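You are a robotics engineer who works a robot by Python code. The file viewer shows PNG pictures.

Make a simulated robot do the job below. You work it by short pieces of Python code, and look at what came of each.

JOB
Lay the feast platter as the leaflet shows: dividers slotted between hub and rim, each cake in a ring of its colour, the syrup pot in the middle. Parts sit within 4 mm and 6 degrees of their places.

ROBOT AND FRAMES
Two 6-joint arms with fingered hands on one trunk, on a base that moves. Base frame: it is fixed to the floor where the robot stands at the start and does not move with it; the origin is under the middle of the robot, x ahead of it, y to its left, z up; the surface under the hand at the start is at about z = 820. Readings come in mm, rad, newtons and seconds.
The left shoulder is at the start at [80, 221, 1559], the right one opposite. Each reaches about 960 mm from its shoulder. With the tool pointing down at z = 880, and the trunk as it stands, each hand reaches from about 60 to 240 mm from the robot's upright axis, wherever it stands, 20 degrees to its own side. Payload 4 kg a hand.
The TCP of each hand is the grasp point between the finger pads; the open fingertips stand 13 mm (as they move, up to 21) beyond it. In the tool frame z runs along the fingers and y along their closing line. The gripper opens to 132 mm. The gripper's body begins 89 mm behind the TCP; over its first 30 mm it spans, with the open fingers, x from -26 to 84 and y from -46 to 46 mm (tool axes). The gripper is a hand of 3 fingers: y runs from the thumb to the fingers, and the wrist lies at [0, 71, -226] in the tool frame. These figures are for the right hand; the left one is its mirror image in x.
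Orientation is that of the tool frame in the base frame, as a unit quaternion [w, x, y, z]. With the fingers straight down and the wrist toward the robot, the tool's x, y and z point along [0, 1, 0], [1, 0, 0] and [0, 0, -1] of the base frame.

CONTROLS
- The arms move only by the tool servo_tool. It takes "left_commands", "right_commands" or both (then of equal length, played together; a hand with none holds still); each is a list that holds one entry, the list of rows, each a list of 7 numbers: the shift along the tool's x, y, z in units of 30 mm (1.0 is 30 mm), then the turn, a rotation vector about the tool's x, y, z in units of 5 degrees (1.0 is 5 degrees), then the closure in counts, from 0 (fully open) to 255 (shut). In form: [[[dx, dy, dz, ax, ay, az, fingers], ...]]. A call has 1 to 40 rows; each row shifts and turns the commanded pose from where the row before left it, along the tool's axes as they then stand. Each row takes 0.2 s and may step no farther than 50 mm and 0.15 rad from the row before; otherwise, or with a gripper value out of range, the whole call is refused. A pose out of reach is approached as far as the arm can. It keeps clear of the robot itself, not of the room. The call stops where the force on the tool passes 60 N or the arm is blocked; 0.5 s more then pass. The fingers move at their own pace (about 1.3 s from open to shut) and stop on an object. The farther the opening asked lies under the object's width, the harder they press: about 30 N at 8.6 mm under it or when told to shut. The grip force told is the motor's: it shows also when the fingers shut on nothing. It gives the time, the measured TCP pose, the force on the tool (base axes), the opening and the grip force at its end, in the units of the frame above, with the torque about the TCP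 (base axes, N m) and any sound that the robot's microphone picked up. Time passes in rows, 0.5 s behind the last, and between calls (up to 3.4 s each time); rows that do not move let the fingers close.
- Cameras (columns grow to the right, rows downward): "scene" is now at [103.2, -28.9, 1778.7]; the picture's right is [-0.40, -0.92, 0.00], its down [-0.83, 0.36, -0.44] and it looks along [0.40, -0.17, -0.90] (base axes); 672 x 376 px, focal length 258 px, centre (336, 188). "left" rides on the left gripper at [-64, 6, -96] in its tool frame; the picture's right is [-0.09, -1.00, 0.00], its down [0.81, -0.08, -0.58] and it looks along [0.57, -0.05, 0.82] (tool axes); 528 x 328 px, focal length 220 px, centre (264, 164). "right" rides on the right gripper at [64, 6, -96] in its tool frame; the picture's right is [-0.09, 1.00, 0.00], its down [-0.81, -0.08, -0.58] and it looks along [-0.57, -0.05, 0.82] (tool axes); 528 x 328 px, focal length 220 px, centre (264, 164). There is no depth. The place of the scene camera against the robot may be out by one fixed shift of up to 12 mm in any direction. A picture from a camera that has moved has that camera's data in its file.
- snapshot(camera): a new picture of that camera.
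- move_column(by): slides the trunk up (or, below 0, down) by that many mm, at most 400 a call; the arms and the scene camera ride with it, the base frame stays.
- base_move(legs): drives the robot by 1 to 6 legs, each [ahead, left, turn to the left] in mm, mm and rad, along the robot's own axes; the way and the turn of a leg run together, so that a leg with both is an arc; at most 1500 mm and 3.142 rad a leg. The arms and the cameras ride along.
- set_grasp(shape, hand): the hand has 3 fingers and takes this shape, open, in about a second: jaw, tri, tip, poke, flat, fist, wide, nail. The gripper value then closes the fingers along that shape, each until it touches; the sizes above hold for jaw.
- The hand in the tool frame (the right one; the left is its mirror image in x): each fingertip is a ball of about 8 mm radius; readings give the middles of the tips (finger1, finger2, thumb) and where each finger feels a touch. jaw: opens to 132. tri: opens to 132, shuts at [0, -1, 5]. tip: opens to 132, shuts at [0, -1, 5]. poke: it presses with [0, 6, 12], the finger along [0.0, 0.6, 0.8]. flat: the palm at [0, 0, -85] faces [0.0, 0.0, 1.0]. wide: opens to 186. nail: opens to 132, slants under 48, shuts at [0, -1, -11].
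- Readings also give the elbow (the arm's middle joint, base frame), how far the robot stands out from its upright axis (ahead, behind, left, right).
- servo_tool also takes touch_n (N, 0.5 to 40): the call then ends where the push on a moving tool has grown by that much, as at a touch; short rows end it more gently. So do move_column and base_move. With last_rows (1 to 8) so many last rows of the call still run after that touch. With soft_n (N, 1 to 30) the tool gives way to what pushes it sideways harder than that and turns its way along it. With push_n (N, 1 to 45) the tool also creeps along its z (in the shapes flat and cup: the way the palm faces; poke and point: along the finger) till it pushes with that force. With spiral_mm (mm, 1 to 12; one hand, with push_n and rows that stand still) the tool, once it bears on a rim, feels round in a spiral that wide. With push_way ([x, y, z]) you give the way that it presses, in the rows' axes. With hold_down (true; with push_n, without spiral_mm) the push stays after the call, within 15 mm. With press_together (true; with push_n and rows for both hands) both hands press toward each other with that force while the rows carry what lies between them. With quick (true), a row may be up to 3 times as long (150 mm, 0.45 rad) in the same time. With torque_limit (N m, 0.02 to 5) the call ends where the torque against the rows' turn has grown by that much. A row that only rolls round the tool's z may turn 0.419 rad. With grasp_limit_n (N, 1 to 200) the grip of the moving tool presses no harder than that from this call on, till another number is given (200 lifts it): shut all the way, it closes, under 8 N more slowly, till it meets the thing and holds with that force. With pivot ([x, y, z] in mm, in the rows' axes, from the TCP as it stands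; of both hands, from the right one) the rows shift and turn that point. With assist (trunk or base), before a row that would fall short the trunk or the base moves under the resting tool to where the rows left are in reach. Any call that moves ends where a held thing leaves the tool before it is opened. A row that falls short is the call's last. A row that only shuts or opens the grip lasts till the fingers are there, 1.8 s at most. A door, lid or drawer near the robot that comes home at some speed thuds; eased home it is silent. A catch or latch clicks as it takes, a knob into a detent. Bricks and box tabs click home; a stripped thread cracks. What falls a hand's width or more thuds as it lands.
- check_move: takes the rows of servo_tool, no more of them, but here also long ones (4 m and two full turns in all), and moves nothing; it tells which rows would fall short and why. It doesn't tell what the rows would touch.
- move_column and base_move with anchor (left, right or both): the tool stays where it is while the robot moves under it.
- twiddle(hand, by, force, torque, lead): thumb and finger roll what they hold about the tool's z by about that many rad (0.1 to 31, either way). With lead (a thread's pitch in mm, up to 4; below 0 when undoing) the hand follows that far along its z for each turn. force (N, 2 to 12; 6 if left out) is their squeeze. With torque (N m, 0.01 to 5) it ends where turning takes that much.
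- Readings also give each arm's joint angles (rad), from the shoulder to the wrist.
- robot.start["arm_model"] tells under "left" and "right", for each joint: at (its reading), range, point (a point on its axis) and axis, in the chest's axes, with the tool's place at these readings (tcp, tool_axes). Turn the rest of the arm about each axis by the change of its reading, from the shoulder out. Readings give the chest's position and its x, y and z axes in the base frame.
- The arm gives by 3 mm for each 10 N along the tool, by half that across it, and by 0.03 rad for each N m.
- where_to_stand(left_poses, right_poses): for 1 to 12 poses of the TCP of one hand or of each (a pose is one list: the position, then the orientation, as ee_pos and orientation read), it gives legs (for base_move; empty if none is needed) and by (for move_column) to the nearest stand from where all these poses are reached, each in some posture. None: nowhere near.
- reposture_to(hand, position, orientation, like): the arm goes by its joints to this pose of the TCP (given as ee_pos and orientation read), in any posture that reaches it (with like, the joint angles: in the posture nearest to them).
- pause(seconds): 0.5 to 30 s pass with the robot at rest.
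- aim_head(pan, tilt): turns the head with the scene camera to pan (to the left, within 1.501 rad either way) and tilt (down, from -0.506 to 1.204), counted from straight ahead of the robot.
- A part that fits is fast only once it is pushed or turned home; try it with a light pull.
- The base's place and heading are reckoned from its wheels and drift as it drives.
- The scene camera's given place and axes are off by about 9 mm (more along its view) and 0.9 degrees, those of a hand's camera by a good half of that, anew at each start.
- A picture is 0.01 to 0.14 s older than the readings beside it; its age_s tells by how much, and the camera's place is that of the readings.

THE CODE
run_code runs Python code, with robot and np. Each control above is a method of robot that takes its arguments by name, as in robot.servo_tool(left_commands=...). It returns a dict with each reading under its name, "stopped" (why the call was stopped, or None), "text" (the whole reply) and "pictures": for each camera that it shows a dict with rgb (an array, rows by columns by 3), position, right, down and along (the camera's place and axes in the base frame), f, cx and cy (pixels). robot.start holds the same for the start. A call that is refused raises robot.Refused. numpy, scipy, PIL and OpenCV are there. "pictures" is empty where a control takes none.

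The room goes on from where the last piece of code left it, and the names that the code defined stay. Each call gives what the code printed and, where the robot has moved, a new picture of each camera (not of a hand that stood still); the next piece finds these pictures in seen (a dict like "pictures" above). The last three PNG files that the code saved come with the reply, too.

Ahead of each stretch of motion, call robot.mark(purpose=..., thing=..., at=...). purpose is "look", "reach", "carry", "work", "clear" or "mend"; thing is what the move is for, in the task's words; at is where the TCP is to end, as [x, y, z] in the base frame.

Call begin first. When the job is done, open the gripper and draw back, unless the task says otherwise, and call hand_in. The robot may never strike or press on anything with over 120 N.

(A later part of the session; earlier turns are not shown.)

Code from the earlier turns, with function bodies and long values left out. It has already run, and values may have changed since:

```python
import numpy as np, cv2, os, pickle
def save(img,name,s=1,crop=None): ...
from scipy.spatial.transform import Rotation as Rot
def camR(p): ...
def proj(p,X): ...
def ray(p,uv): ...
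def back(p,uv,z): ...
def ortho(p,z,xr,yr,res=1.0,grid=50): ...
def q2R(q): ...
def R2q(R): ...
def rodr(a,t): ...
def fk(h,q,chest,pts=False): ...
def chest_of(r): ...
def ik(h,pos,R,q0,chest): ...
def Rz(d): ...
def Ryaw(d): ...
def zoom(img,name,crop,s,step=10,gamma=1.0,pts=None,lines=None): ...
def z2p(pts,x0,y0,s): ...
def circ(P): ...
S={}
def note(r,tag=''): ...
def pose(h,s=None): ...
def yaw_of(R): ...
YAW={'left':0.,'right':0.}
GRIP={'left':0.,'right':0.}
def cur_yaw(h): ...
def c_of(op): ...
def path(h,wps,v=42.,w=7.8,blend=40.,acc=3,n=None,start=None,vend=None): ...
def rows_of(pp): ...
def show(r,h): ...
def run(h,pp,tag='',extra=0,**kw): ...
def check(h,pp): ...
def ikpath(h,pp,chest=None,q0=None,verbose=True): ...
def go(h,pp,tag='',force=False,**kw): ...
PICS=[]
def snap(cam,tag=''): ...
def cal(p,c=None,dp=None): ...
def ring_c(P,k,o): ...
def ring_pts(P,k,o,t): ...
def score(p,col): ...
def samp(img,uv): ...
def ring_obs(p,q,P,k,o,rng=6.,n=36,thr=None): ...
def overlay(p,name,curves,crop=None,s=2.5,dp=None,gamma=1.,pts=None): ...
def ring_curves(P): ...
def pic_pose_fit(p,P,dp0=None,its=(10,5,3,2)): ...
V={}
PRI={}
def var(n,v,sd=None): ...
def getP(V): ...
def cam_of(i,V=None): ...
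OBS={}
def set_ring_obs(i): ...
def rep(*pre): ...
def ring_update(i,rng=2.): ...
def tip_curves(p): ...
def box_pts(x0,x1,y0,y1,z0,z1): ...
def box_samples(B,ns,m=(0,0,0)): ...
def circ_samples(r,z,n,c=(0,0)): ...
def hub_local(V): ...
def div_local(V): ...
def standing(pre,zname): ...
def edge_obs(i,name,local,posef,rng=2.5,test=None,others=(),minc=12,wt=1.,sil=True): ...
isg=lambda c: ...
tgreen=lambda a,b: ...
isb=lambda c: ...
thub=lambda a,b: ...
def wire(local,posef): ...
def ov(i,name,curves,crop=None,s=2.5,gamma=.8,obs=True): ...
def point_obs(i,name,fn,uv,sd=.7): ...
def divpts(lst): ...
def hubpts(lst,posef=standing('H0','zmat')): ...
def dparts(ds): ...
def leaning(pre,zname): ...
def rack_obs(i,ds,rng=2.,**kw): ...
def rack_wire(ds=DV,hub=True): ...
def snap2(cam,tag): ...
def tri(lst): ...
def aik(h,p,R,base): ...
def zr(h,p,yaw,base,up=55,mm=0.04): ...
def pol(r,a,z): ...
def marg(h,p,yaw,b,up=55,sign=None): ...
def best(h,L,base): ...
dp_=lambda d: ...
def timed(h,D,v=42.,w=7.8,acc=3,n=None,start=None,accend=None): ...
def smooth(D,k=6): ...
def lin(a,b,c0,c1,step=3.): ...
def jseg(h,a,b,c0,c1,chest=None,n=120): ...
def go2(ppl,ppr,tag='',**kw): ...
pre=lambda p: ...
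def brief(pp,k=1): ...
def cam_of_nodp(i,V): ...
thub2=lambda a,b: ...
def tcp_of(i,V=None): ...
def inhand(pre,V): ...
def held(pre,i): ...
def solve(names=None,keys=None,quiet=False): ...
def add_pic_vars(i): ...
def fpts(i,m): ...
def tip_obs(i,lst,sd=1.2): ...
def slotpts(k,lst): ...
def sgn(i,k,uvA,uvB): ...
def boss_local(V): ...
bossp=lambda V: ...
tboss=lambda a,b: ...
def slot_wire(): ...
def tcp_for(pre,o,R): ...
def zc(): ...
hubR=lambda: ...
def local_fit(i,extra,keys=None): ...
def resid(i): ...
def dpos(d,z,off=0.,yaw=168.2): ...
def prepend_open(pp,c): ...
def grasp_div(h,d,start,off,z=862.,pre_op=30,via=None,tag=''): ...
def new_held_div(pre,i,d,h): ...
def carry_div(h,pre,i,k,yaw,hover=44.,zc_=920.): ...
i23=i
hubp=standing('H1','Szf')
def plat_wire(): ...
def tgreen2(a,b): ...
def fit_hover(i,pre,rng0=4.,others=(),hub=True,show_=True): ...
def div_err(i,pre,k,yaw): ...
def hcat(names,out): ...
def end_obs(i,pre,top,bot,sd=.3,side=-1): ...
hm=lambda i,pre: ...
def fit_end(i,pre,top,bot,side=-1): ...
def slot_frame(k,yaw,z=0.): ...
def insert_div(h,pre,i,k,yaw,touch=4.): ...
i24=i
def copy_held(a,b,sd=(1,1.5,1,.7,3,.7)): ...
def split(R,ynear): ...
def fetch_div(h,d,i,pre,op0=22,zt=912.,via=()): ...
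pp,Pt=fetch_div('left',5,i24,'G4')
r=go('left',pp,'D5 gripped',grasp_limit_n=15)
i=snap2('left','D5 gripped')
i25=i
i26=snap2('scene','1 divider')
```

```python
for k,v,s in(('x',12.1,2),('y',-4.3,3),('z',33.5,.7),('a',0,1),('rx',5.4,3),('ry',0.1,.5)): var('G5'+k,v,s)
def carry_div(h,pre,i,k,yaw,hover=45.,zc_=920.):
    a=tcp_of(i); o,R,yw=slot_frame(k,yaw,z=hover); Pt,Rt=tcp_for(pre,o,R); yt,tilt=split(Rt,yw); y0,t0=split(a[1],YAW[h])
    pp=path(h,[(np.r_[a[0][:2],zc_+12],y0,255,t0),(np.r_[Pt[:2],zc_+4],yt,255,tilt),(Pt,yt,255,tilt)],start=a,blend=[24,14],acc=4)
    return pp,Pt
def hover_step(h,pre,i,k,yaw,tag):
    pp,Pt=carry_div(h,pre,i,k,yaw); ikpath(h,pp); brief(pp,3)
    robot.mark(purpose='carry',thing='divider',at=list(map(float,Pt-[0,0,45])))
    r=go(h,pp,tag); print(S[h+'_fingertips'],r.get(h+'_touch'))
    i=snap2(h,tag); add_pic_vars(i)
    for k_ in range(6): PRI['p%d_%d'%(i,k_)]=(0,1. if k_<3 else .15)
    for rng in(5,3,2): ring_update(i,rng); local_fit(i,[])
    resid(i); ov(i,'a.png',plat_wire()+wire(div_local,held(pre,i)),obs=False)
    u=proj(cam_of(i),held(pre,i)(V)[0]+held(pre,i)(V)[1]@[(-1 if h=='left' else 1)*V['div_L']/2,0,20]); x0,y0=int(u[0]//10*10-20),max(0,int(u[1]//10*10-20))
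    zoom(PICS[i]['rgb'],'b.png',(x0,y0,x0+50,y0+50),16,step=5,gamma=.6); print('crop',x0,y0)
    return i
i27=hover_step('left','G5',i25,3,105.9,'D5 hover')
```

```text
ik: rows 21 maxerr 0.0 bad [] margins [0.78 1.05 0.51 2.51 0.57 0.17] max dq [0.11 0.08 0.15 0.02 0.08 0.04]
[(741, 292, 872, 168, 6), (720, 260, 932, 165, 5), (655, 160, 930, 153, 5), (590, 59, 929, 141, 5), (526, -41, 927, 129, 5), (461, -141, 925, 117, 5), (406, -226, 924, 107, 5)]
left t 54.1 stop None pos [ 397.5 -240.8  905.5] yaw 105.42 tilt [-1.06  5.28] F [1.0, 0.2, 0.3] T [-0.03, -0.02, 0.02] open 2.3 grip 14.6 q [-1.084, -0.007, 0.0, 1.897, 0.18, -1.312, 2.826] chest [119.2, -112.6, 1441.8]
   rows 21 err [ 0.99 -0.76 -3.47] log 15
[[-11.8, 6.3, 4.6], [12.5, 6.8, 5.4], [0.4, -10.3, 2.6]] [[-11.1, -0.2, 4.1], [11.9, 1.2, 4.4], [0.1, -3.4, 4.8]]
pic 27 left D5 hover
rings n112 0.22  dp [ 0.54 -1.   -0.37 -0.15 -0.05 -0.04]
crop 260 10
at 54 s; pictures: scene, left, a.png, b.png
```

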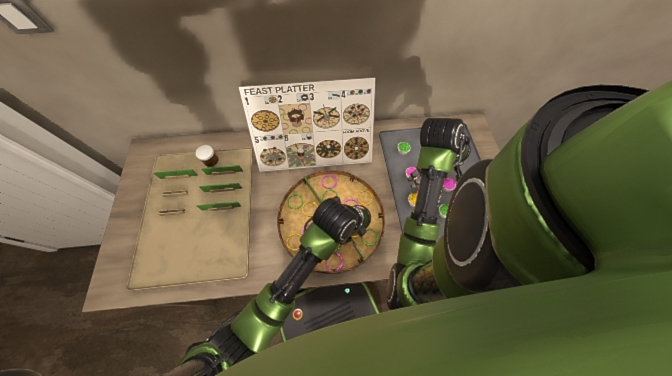

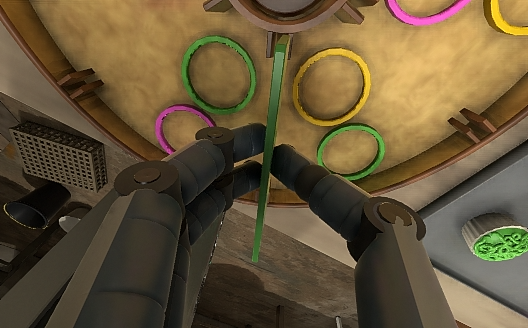

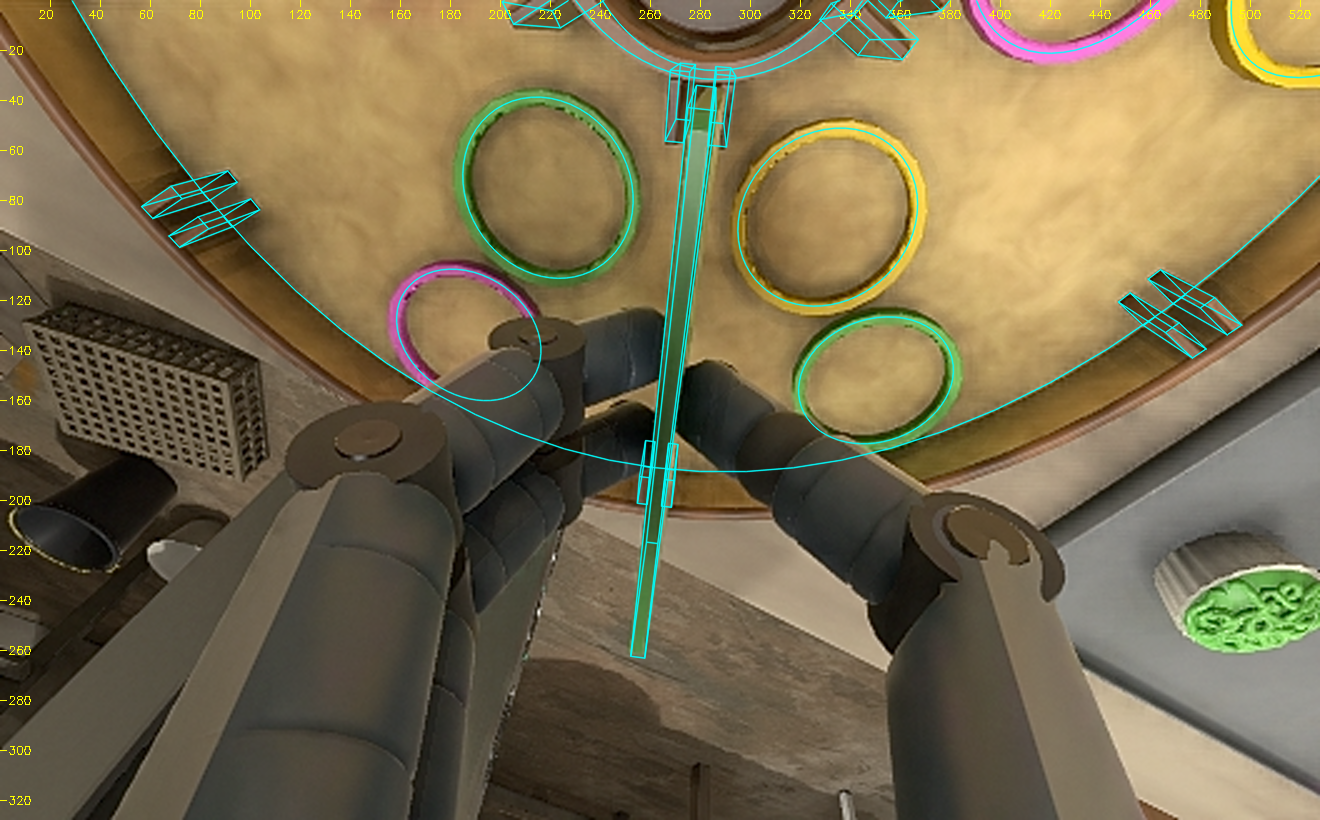

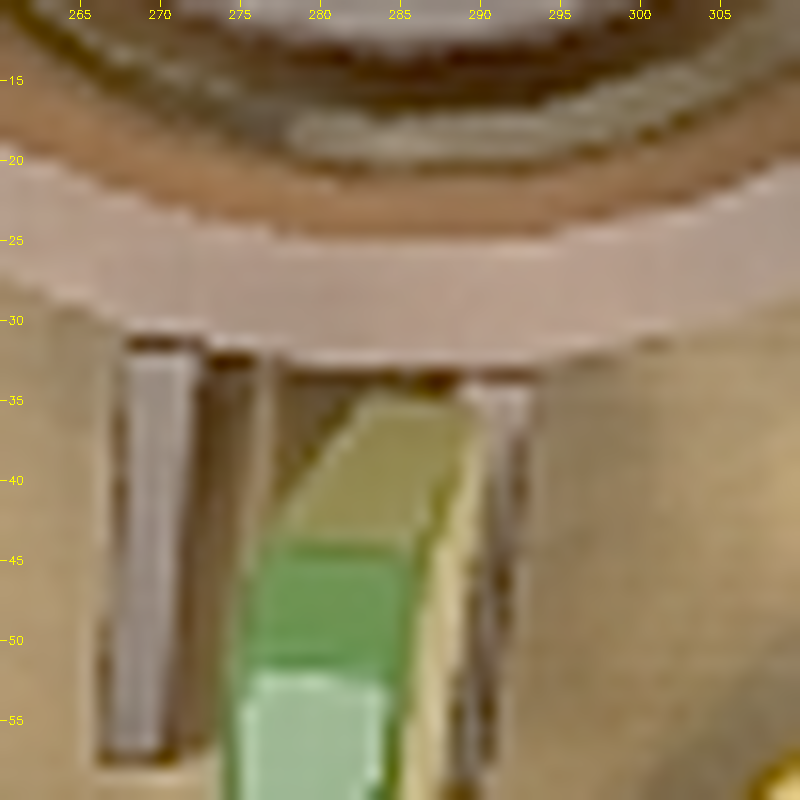

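```python
i=i27
fit_end(i,'G5',[(275.7,43.8),(286.3,44.5)],[(282.4,34.6),(290.2,35.3)]); div_err(i,'G5',3,105.9)
print(tcp_of(i)[0])
ov(i,'t1.png',wire(div_local,held('G5',i))+wire(hub_local,hubp),(255,10,305,70),12,gamma=.6,obs=False); ov(i,'t2.png',wire(div_local,held('G5',i))+slot_wire(),(235,165,285,270),8,gamma=.6,obs=False); hcat(['t1.png','t2.png'],'a.png')
```

```text
rings n112 0.22 | end n8 0.35 | held n80 0.30  dp [ 0.54 -1.   -0.37 -0.15 -0.05 -0.04]
G5x=11.92(0.12) G5y=-5.14(0.16) G5z=33.57(0.68) G5a=-0.15(0.08) G5rx=6.84(0.23) G5ry=-0.62(0.18)
near bottom [-0.54  2.03 42.81] far bottom [-0.55  1.53 40.45] mid top [ 0.18  0.69 41.61]
[ 396.94 -240.87  905.8 ]
at 54 s; pictures: a.png
```

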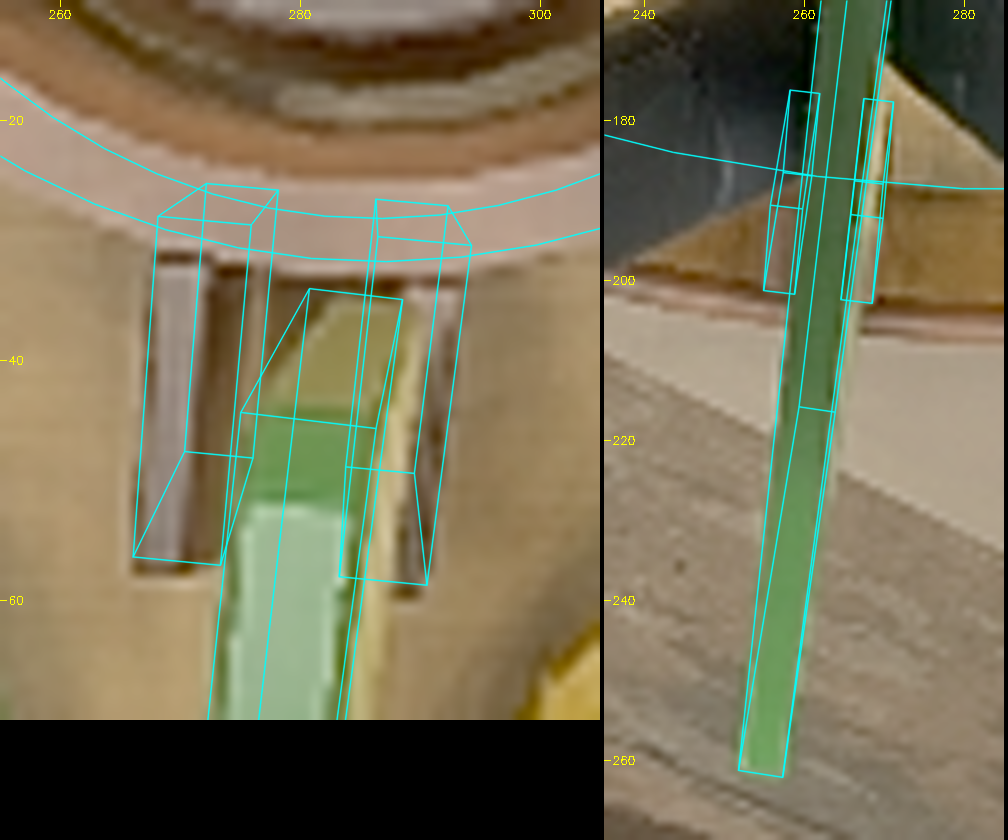

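```python
def fit_end(i,pre,top,bot,side=-1):
    OBS.pop((i,'held'),None); end_obs(i,pre,top,bot,sd=3,side=side); local_fit(i,[pre]); end_obs(i,pre,top,bot,sd=.5,side=side); local_fit(i,[pre])
    for it in range(2):
        edge_obs(i,'held',div_local,held(pre,i),2.0,tgreen2,minc=5,wt=.3); local_fit(i,[pre])
    end_obs(i,pre,top,bot,sd=1.,side=side); pr=PRI[pre+'rx']; PRI[pre+'rx']=(V[pre+'rx'],20); PRI[pre+'y']=(V[pre+'y'],20)
    solve([pre+'y',pre+'rx',pre+'x'],[(i,'end')],quiet=True); resid(i); rep(pre)
PRI['G5ry']=(0.1,.15)
fit_end(i,'G5',[(275.7,43.8),(286.3,44.5)],[(282.4,34.6),(290.2,35.3)]); div_err(i,'G5',3,105.9)
def insert_div(h,pre,i,k,yaw,touch=4.,dx=0.):
    a=tcp_of(i); o,R,_=slot_frame(k,yaw); o=o+dx*R[:,0]; h0=held(pre,i)(V)[0][2]-o[2]
    b=tcp_for(pre,o+[0,0,min(42.5,h0)],R); c=tcp_for(pre,o+[0,0,-2.],R)
    pp1=timed(h,lin(a,b,255,255),v=4,w=3,acc=1,accend=1); pp2=timed(h,lin(b,c,255,255),v=5,acc=1,accend=2)
    pp=(pp1[0],pp1[1]+pp2[1]); ikpath(h,pp)
    robot.mark(purpose='carry',thing='divider',at=list(map(float,c[0]+[0,0,2])))
    r=go(h,pp,'insert %d'%k,touch_n=touch); print(S[h+'_fingertips'],r.get(h+'_touch'))
    i=snap2(h,'seated %d'%k); add_pic_vars(i)
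    for k_ in range(6): PRI['p%d_%d'%(i,k_)]=(0,1. if k_<3 else .15)
    for rng in(5,3,2): ring_update(i,rng); local_fit(i,[])
    resid(i); div_err(i,pre,k,yaw); ov(i,'a.png',wire(div_local,held(pre,i)),obs=False,gamma=.65)
    return i
i28=insert_div('left','G5',i27,3,105.9,dx=.2)
```

```text
rings n112 0.22 | end n8 0.37 | held n97 0.80  dp [ 0.54 -1.   -0.37 -0.15 -0.05 -0.04]
G5x=12.26(0.20) G5y=-6.10(0.38) G5z=33.42(0.69) G5a=-0.21(0.10) G5rx=8.36(0.69) G5ry=-0.01(0.14)
near bottom [-0.21  3.01 42.15] far bottom [-0.2   2.5  41.21] mid top [ 0.08  0.57 41.62]
ik: rows 12 maxerr 0.0 bad [] margins [0.78 1.16 0.68 2.69 0.64 0.16] max dq [0.   0.02 0.01 0.01 0.03 0.01]
left t 56.9 stop None pos [ 397.5 -240.3  862. ] yaw 105.45 tilt [-2.53  8.42] F [-0.1, 0.5, -0.1] T [0.02, 0.02, -0.06] open 2.7 grip 14.9 q [-1.091, 0.014, 0.0, 1.756, 0.169, -1.25, 2.819] chest [119.1, -112.4, 1441.8]
   rows 12 err [ 1.   -0.37 -0.15] log 16
[[-11.8, 6.3, 4.6], [12.4, 5.5, 4.3], [0.4, -10.3, 2.6]] [[-11.0, -0.9, 4.5], [12.1, 0.8, 4.1], [0.3, -4.1, 3.4]]
pic 28 left seated 3
rings n58 0.23  dp [-0.8   0.21 -0.03  0.08  0.14  0.07]
near bottom [ 0.51  1.09 -1.46] far bottom [ 0.52  0.52 -1.03] mid top [ 0.38  1.18 -1.25]
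at 57 s; pictures: scene, left, a.png
```

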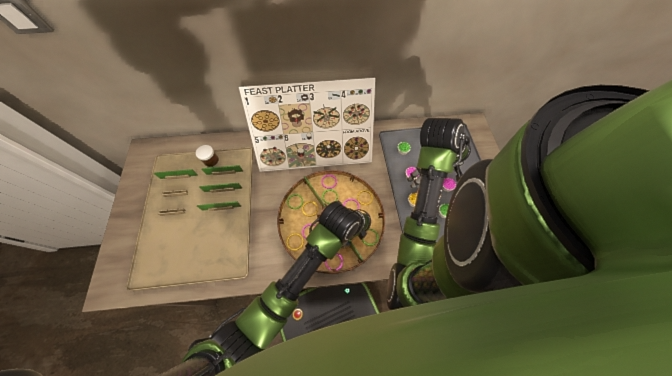

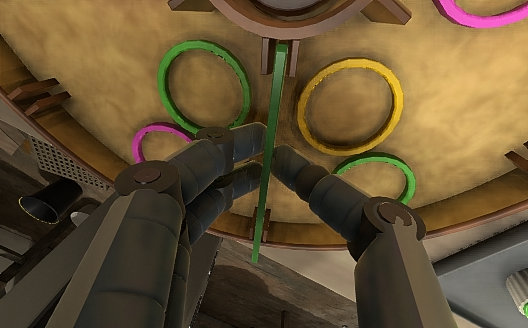

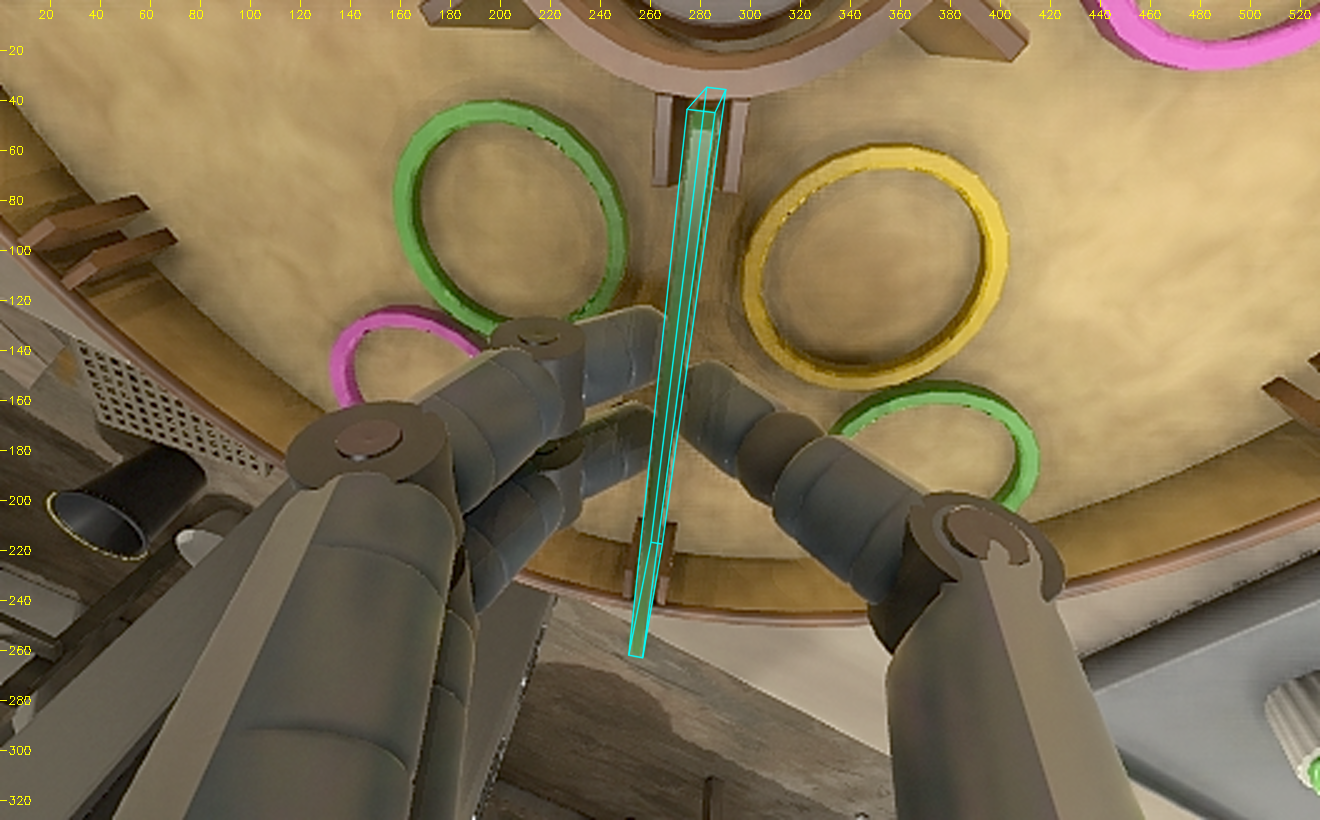

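```python
for k,v in zip(('x','y','z','a','rx','ry'),(9.5,-3.3,33.5,0,6.0,0.1)): var('GN'+k,v,1)
pp,Pt=fetch_div('left',6,i28,'GN')
robot.mark(purpose='reach',thing='divider',at=list(map(float,Pt)))
r=go('left',pp,'D6 gripped',grasp_limit_n=15); print(S['left_fingertips'],r.get('left_touch'))
i=snap2('left','D6 gripped'); i29=i; i30=snap2('scene','2 dividers'); add_pic_vars(i)
for k_ in range(6): PRI['p%d_%d'%(i,k_)]=(0,1. if k_<3 else .15)
ov(i,'a.png',rack_wire([1,2,3,6],hub=False)); zoom(PICS[i]['rgb'],'b.png',(255,10,305,60),16,step=5,gamma=.6); zoom(PICS[i30]['rgb'],'c.png',(270,160,400,285),7)
```

```text
ik: rows 24 maxerr 0.0 bad [] margins [0.78 1.12 0.6  2.52 0.6  0.17] max dq [0.1  0.1  0.18 0.02 0.1  0.04]
[(397, -241, 863, 105, 9), (397, -241, 873, 105, 9), (397, -241, 893, 105, 9), (408, -226, 912, 107, 9), (433, -195, 912, 111, 8), (458, -164, 912, 115, 8), (483, -133, 912, 119, 8), (508, -102, 912, 122, 7), (533, -71, 912, 126, 7), (558, -40, 912, 130, 7), (583, -9, 912, 134, 7), (608, 22, 912, 137, 6), (633, 53, 912, 141, 6), (658, 84, 912, 145, 6), (683, 115, 912, 149, 6), (708, 146, 912, 153, 6), (732, 177, 912, 156, 6), (757, 208, 912, 160, 6), (782, 240, 912, 164, 6), (804, 267, 910, 167, 6), (812, 276, 888, 168, 6), (812, 276, 871, 168, 6), (812, 276, 862, 168, 6), (812, 276, 862, 168, 6)]
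left t 64.3 stop None pos [811.7 279.6 860.2] yaw 168.54 tilt [-5.75  1.07] F [1.5, -1.8, -0.4] T [-0.01, -0.01, -0.01] open 1.1 grip 14.8 q [0.183, 0.742, 0.0, 0.656, 0.344, -0.885, 2.508] chest [122.5, -110.5, 1440.3]
   rows 24 err [ 0.15  3.64 -1.72] log 17
[[-11.5, 7.4, 4.3], [11.7, 7.0, 4.4], [0.1, -8.7, 4.1]] [[-10.8, 0.4, 4.1], [11.5, 0.8, 3.7], [-0.8, -3.7, 4.5]]
pic 29 left D6 gripped
pic 30 scene 2 dividers
at 64 s; pictures: scene, left, a.png, b.png, c.png
```

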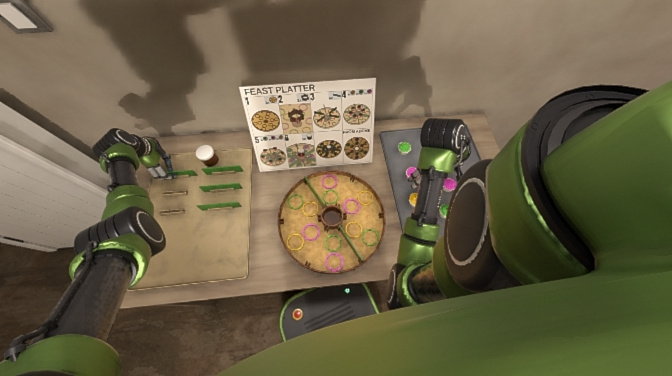

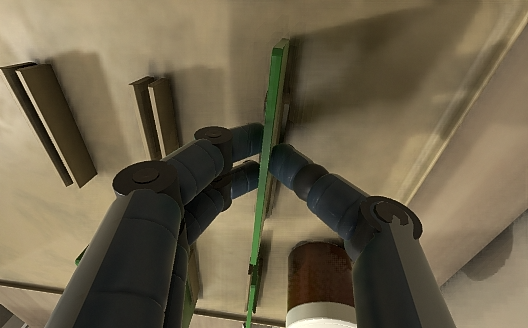

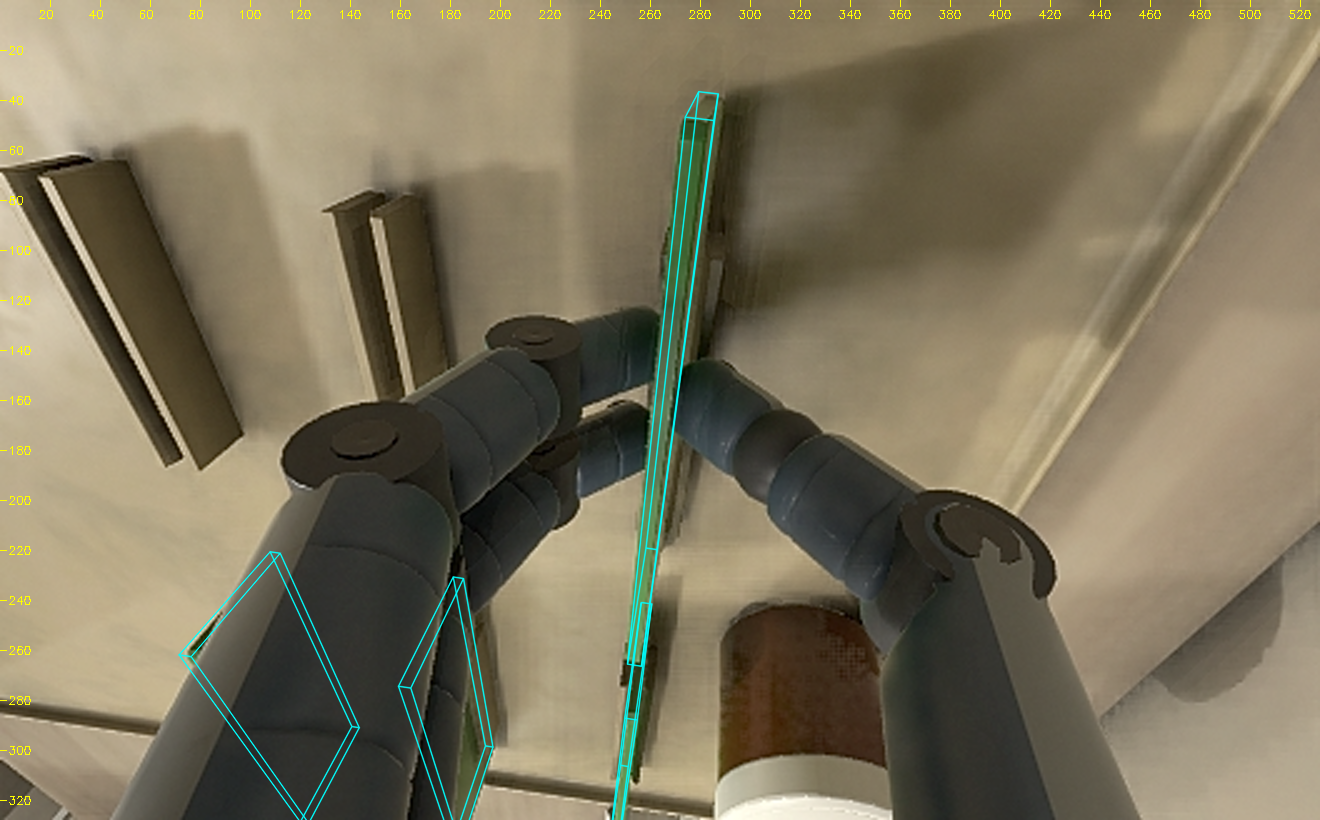

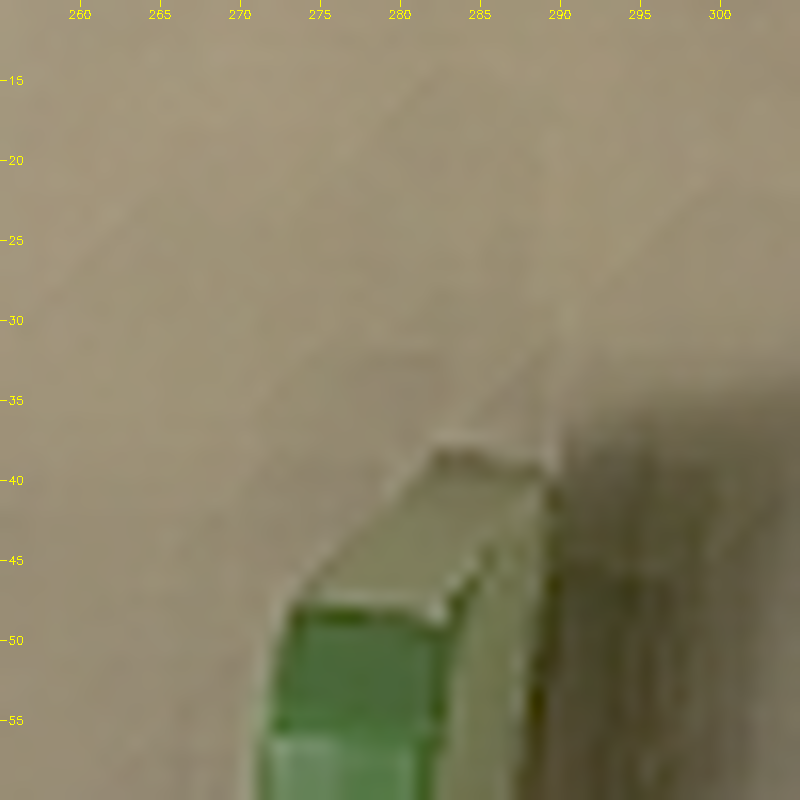

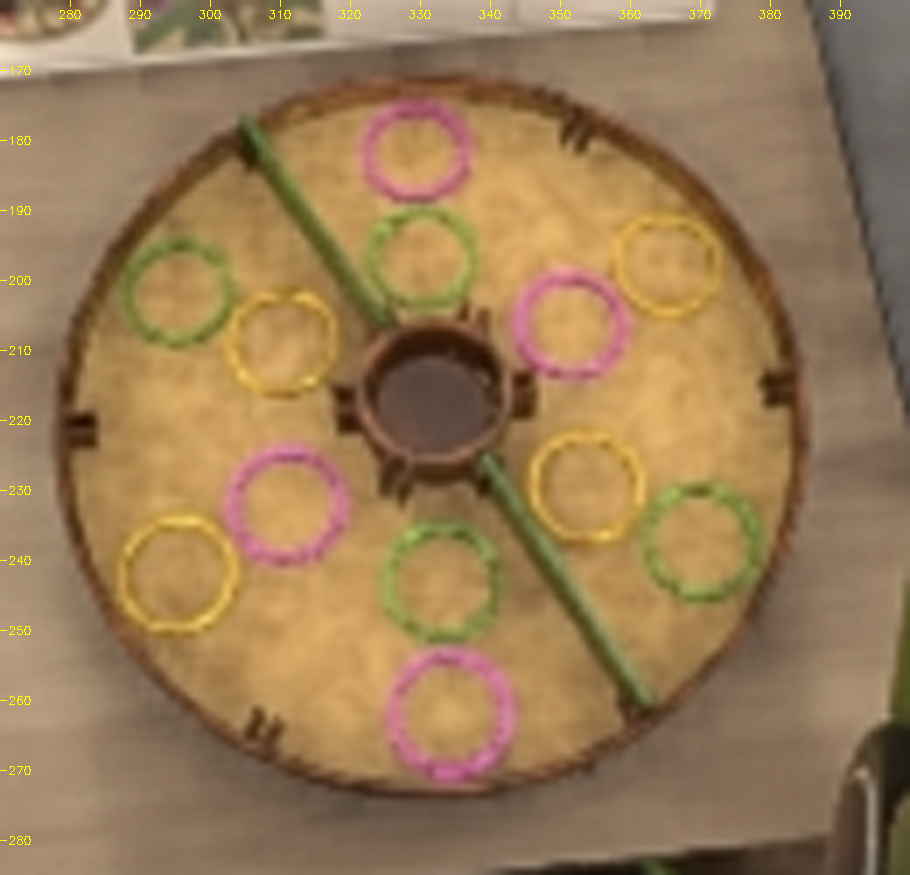

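```python
for k,v,s in(('x',13,2),('y',-5.5,3),('z',32.0,.7),('a',0,1),('rx',9,3),('ry',0.1,.15)): var('G6'+k,v,s)
fit_end(i29,'G6',[(272.7,47.6),(283.3,48.6)],[(282.2,37.7),(290.0,38.8)])
V['G6rx']+=1; V['G6y']-=.5
def carry_div(h,pre,i,k,yaw,hover=47.,zc_=921.,via=None):
    a=tcp_of(i); o,R,yw=slot_frame(k,yaw,z=hover); Pt,Rt=tcp_for(pre,o,R); yt,tilt=split(Rt,yw); y0,t0=split(a[1],YAW[h])
    W=[(np.r_[a[0][:2],zc_+12],y0,255,t0),(np.r_[Pt[:2],zc_+4],yt,255,tilt),(Pt,yt,255,tilt)]; bl=[24,14]
    if via is not None:
        v=np.r_[via,zc_+8]; l1=np.linalg.norm(v-W[0][0]); f=l1/(l1+np.linalg.norm(v-W[1][0]))
        W.insert(1,(v,y0+(yt-y0)*f,255,t0+(tilt-t0)*f)); bl=[24,150,14]
    return path(h,W,start=a,blend=bl,acc=4),Pt
def hover_step(h,pre,i,k,yaw,tag,via=None):
    pp,Pt=carry_div(h,pre,i,k,yaw,via=via); ikpath(h,pp); brief(pp,3)
    robot.mark(purpose='carry',thing='divider',at=list(map(float,Pt-[0,0,47])))
    r=go(h,pp,tag); print(S[h+'_fingertips'],r.get(h+'_touch'))
    i=snap2(h,tag); add_pic_vars(i)
    for k_ in range(6): PRI['p%d_%d'%(i,k_)]=(0,1. if k_<3 else .15)
    for rng in(5,3,2): ring_update(i,rng); local_fit(i,[])
    resid(i); ov(i,'a.png',plat_wire()+wire(div_local,held(pre,i)),obs=False)
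    u=proj(cam_of(i),held(pre,i)(V)[0]+held(pre,i)(V)[1]@[(-1 if h=='left' else 1)*V['div_L']/2,0,20]); x0,y0=int(u[0]//10*10-20),max(0,int(u[1]//10*10-20))
    zoom(PICS[i]['rgb'],'b.png',(x0,y0,x0+50,y0+50),16,step=5,gamma=.6); print('crop',x0,y0)
    return i
i31=hover_step('left','G6',i29,5,45.9,'D6 hover',via=(640,20))
```

```text
end n8 0.40 | held n33 0.32  dp [ 0.  0.  0. -0.  0. -0.]
G6x=13.48(0.19) G6y=-6.24(0.38) G6z=31.94(0.68) G6a=-0.12(0.13) G6rx=9.92(0.69) G6ry=-0.01(0.14)
ik: rows 21 maxerr 0.0 bad [] margins [1.   1.36 0.68 2.31 0.28 0.41] max dq [0.09 0.1  0.19 0.05 0.11 0.08]
[(811, 280, 870, 169, 6), (789, 247, 932, 161, 5), (724, 147, 931, 138, 4), (666, 44, 929, 115, 4), (624, -65, 928, 92, 6), (596, -181, 926, 69, 8), (575, -280, 925, 49, 11)]
left t 69.0 stop None pos [ 571.9 -299.3  911.8] yaw 46.10 tilt [7.75 7.94] F [-1.5, 0.1, 0.3] T [-0.01, 0.0, 0.01] open 1.4 grip 14.9 q [-0.866, 0.546, 0.0, 1.155, 0.508, -1.682, 1.63] chest [120.1, -113.0, 1441.4]
   rows 21 err [ 0.91 -2.1   1.97] log 18
[[-11.5, 7.4, 4.3], [11.7, 7.0, 4.4], [0.4, -9.0, 3.1]] [[-11.0, 1.2, 4.3], [11.8, 2.2, 4.6], [0.4, -2.9, 4.7]]
pic 31 left D6 hover
rings n171 0.39  dp [-0.16  1.14 -0.51 -0.02 -0.18 -0.04]
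crop 260 20
at 69 s; pictures: scene, left, a.png, b.png
```

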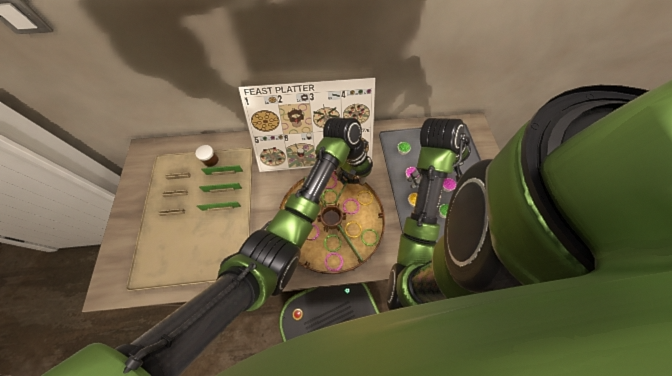

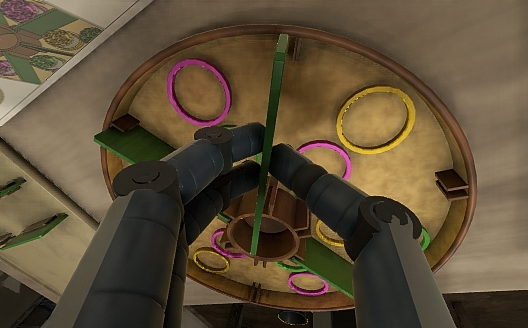

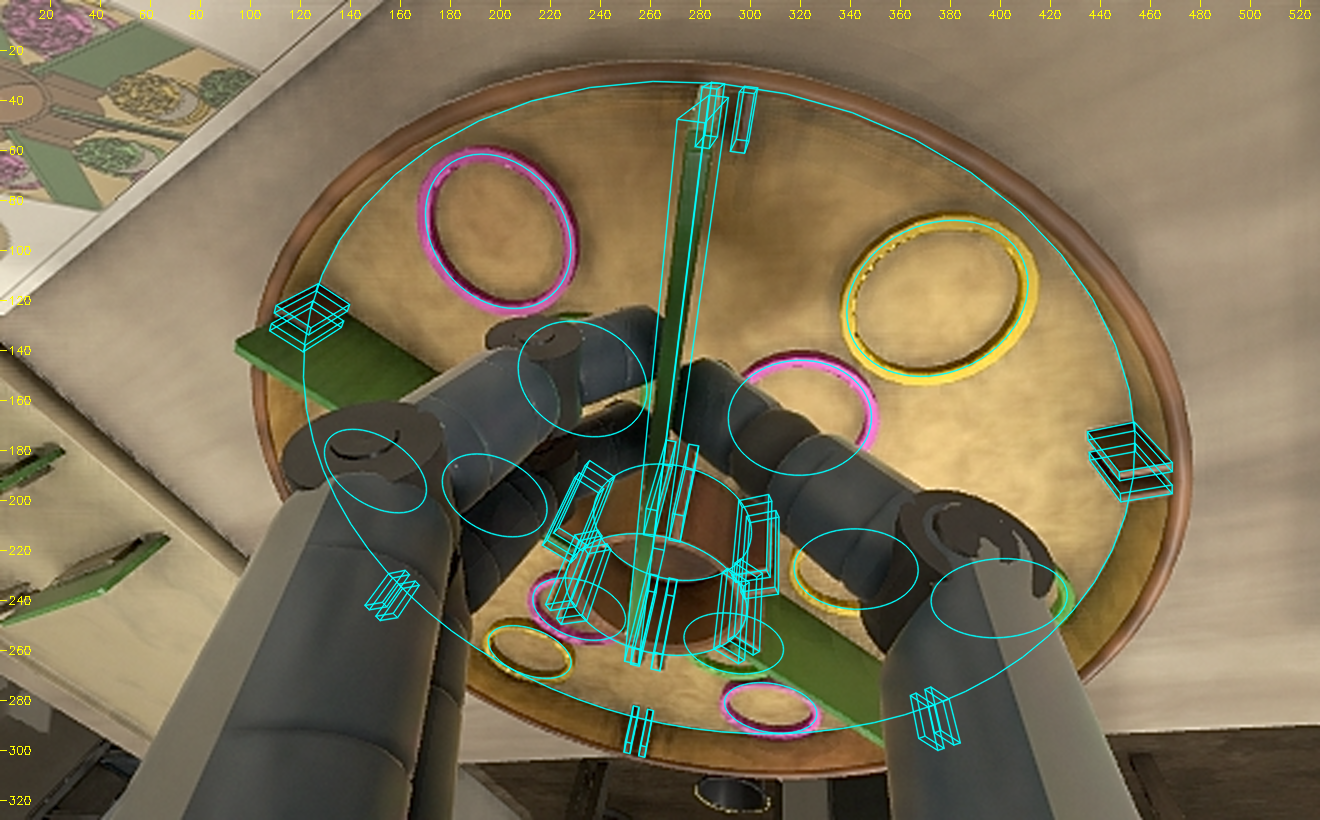

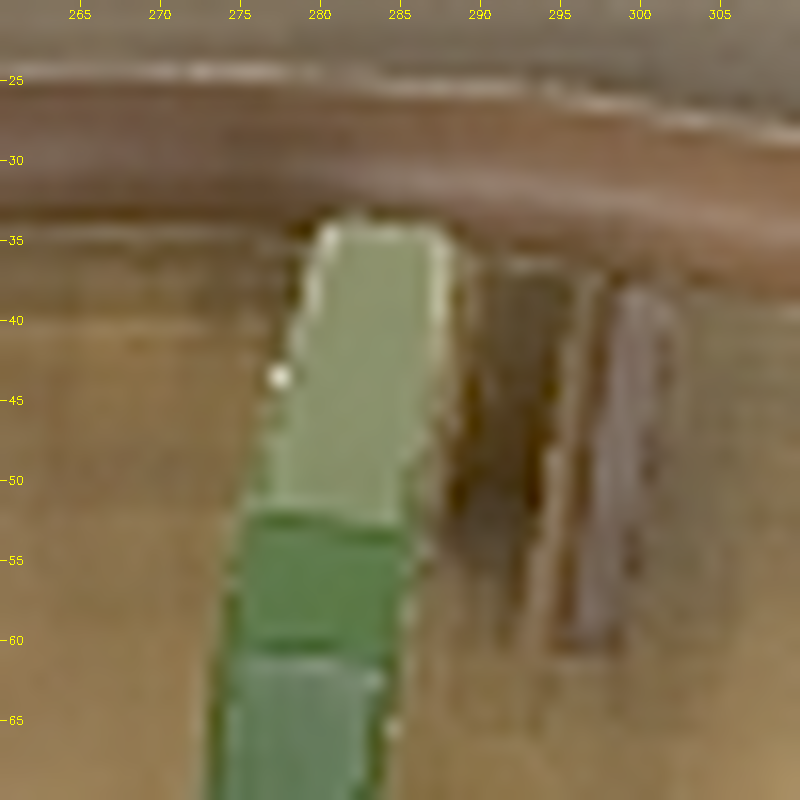

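```python
i=i31
zoom(PICS[i]['rgb'],'t1.png',(235,215,280,275),13,step=5,gamma=.6); zoom(PICS[27]['rgb'],'t2.png',(235,215,280,275),13,step=5,gamma=.6); hcat(['t1.png','t2.png'],'b.png')
for k,v,s in(('x',13,4),('y',-3.5,3),('z',32.0,3),('a',0,1),('rx',6,4),('ry',-4,6)): var('G6'+k,v,s)
fit_end(i,'G6',[(275.2,51.8),(286.0,52.9)],[(280.0,33.8),(287.9,34.6)]); div_err(i,'G6',5,45.9)
ov(i,'t1.png',wire(div_local,held('G6',i)),(255,20,305,80),12,gamma=.6,obs=False); ov(i,'t2.png',wire(div_local,held('G6',i)),(235,195,285,275),9,gamma=.6,obs=False); hcat(['t1.png','t2.png'],'a.png')
```

```text
rings n171 0.40 | end n8 0.31 | held n102 0.44  dp [-0.16  1.14 -0.51 -0.02 -0.18 -0.04]
G6x=10.77(0.17) G6y=-3.85(0.36) G6z=32.73(2.22) G6a=-0.48(0.10) G6rx=6.02(0.66) G6ry=-4.84(0.34)
near bottom [-4.25 -1.31 53.85] far bottom [-4.78 -4.4  42.49] mid top [-0.92  0.82 47.85]
at 69 s; pictures: b.png, a.png
```

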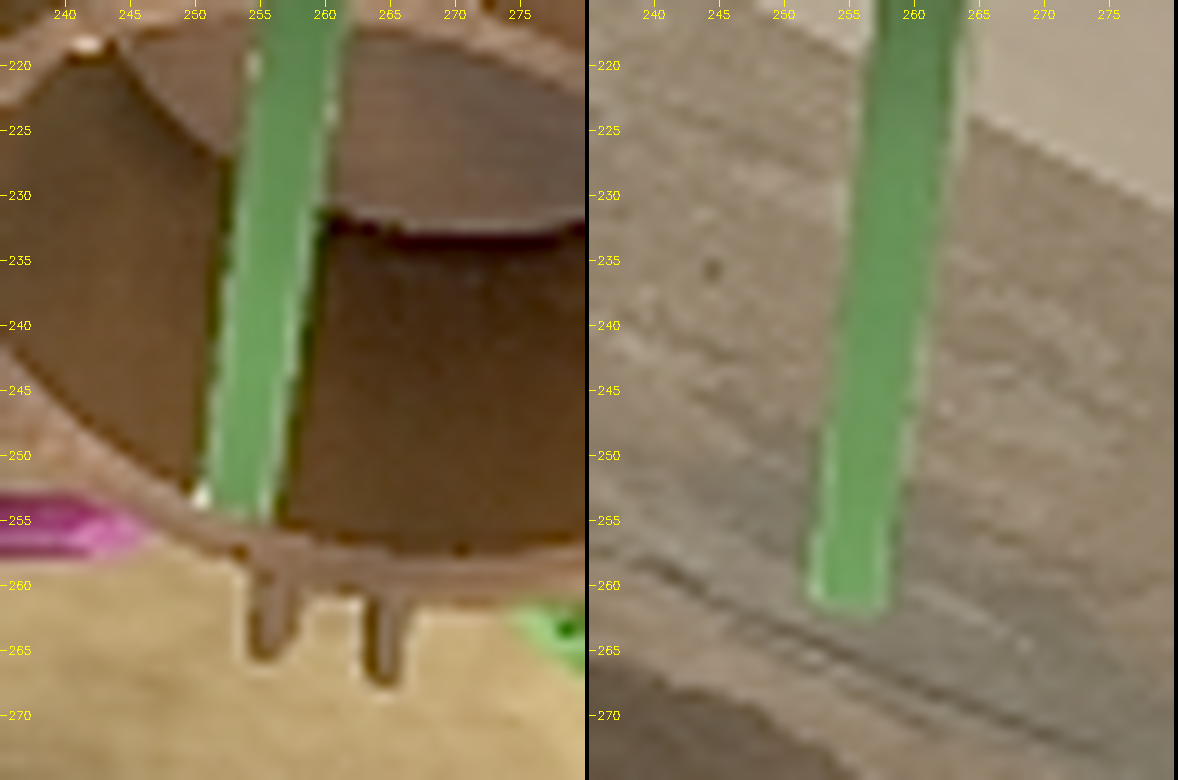

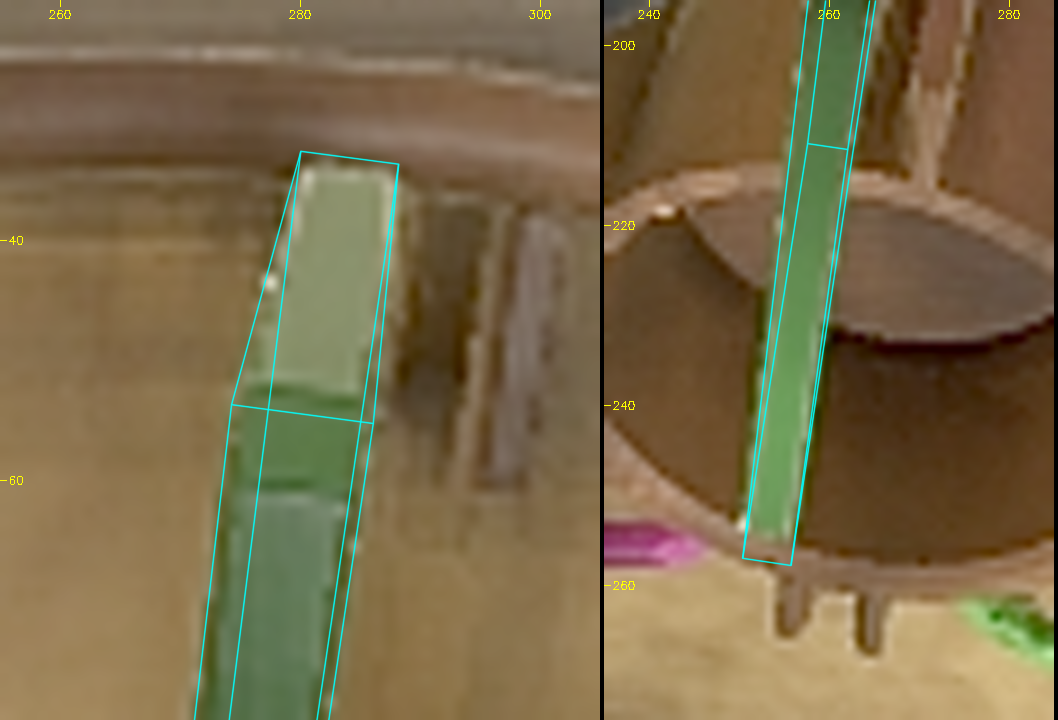

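```python
def far_obs(i,pre,pts,sd=.4,side=1):
    pf=held(pre,i); q=cam_of(i)
    def mk(sg):
        def fn(V):
            o,R=pf(V); L,t,h=V['div_L']/2,V['div_t']/2,V['div_h']
            return o+np.array([[side*(L-3),-sg*t,h],[side*(L-3),sg*t,h]])@R.T
        return fn
    u=proj(q,mk(1)(V)); point_obs(i,'far',mk(1 if u[1,0]>u[0,0] else -1),pts,sd)
def fit_ends(i,pre,top,bot,far,side=-1,quiet=False):
    OBS.pop((i,'held'),None)
    for k,s in zip(('x','y','z','a','rx','ry'),(5,5,3,2,8,8)): PRI[pre+k]=(V[pre+k],s)
    for sd in(4,.6):
        end_obs(i,pre,top,bot,sd=sd,side=side); far_obs(i,pre,far,sd=sd,side=-side); solve([n for n in V if n.startswith(pre)],[(i,'end'),(i,'far')],quiet=True)
    resid(i); rep(pre)
for k in('x','y','z','a','rx','ry'): var('GT'+k,V['G5'+k],5)
fit_ends(27,'GT',[(275.7,43.8),(286.3,44.5)],[(282.4,34.6),(290.2,35.3)],[(252.0,261.7),(258.0,262.4)]); div_err(27,'GT',3,105.9); div_err(28,'GT',3,105.9)
fit_ends(i,'G6',[(275.2,51.8),(286.0,52.9)],[(280.0,33.8),(287.9,34.6)],[(250.3,254.3),(256.3,255.1)]); div_err(i,'G6',5,45.9)
i32=snap2('scene','D6 hover')
d=np.abs(PICS[i32]['rgb'].astype(int)-PICS[i30]['rgb']).clip(0,60).astype(np.uint8)*4
zoom(d,'t1.png',(140,70,400,230),3); zoom(PICS[i32]['rgb'],'t2.png',(140,70,400,230),3); hcat(['t1.png','t2.png'],'b.png')
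```

```text
rings n112 0.22 | end n8 0.33 | far n4 0.27  dp [ 0.54 -1.   -0.37 -0.15 -0.05 -0.04]
GTx=11.66(0.23) GTy=-6.06(0.30) GTz=31.28(0.46) GTa=0.04(0.15) GTrx=8.24(0.41) GTry=-0.72(0.32)
near bottom [-0.78  2.95 45.11] far bottom [-0.79  2.87 42.53] mid top [ 0.01  0.81 43.76]
near bottom [-0.09  1.21  1.48] far bottom [-0.09  0.98  0.26] mid top [0.29 1.55 0.87]
rings n171 0.40 | end n8 0.30 | far n4 0.21  dp [-0.16  1.14 -0.51 -0.02 -0.18 -0.04]
G6x=10.79(0.24) G6y=-3.84(0.30) G6z=33.21(0.47) G6a=-0.52(0.16) G6rx=6.02(0.40) G6ry=-4.88(0.28)
near bottom [-4.23 -1.36 53.42] far bottom [-4.76 -4.56 41.97] mid top [-0.87  0.72 47.38]
pic 32 scene D6 hover
at 69 s; pictures: b.png
```

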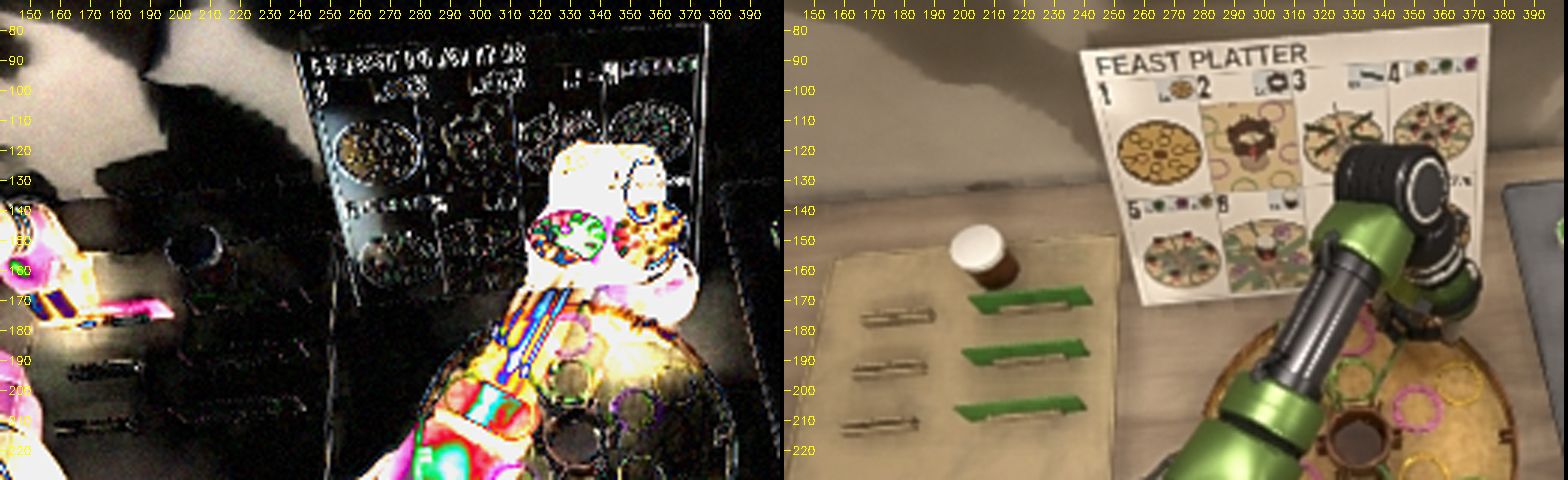

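```python
i33=insert_div('left','G6',i31,5,45.9)
```

```text
ik: rows 13 maxerr 0.0 bad [] margins [1.02 1.53 0.81 2.26 0.31 1.37] max dq [0.01 0.02 0.05 0.03 0.01 0.01]
left t 71.2 stop stopped in row 9 (left hand): the force on the tool changed by as much as was asked; the commanded pose now lies on the row's line, as far along as the tool got pos [ 571.3 -298.6  890.2] yaw 46.74 tilt [0.53 7.54] F [1.9, -1.3, 1.2] T [0.01, 0.04, -0.02] open 1.6 grip 15.2 q [-0.829, 0.613, 0.0, 0.97, 0.595, -1.66, 1.606] chest [120.1, -113.2, 1441.4]
   rows 13 err [ 0.27 -1.32 29.61] log 19
[[-11.5, 7.4, 4.3], [12.3, 6.6, 4.8], [0.4, -9.0, 3.1]] [[-11.2, 1.2, 3.5], [11.4, 1.9, 3.9], [-0.3, -3.2, 4.7]]
pic 33 left seated 5
rings n128 0.35  dp [ 0.71  0.36 -0.64 -0.26 -0.05 -0.14]
near bottom [-0.33  0.87 28.35] far bottom [-0.34  0.74 27.83] mid top [-0.17  0.66 28.09]
at 71 s; pictures: scene, left, a.png
```

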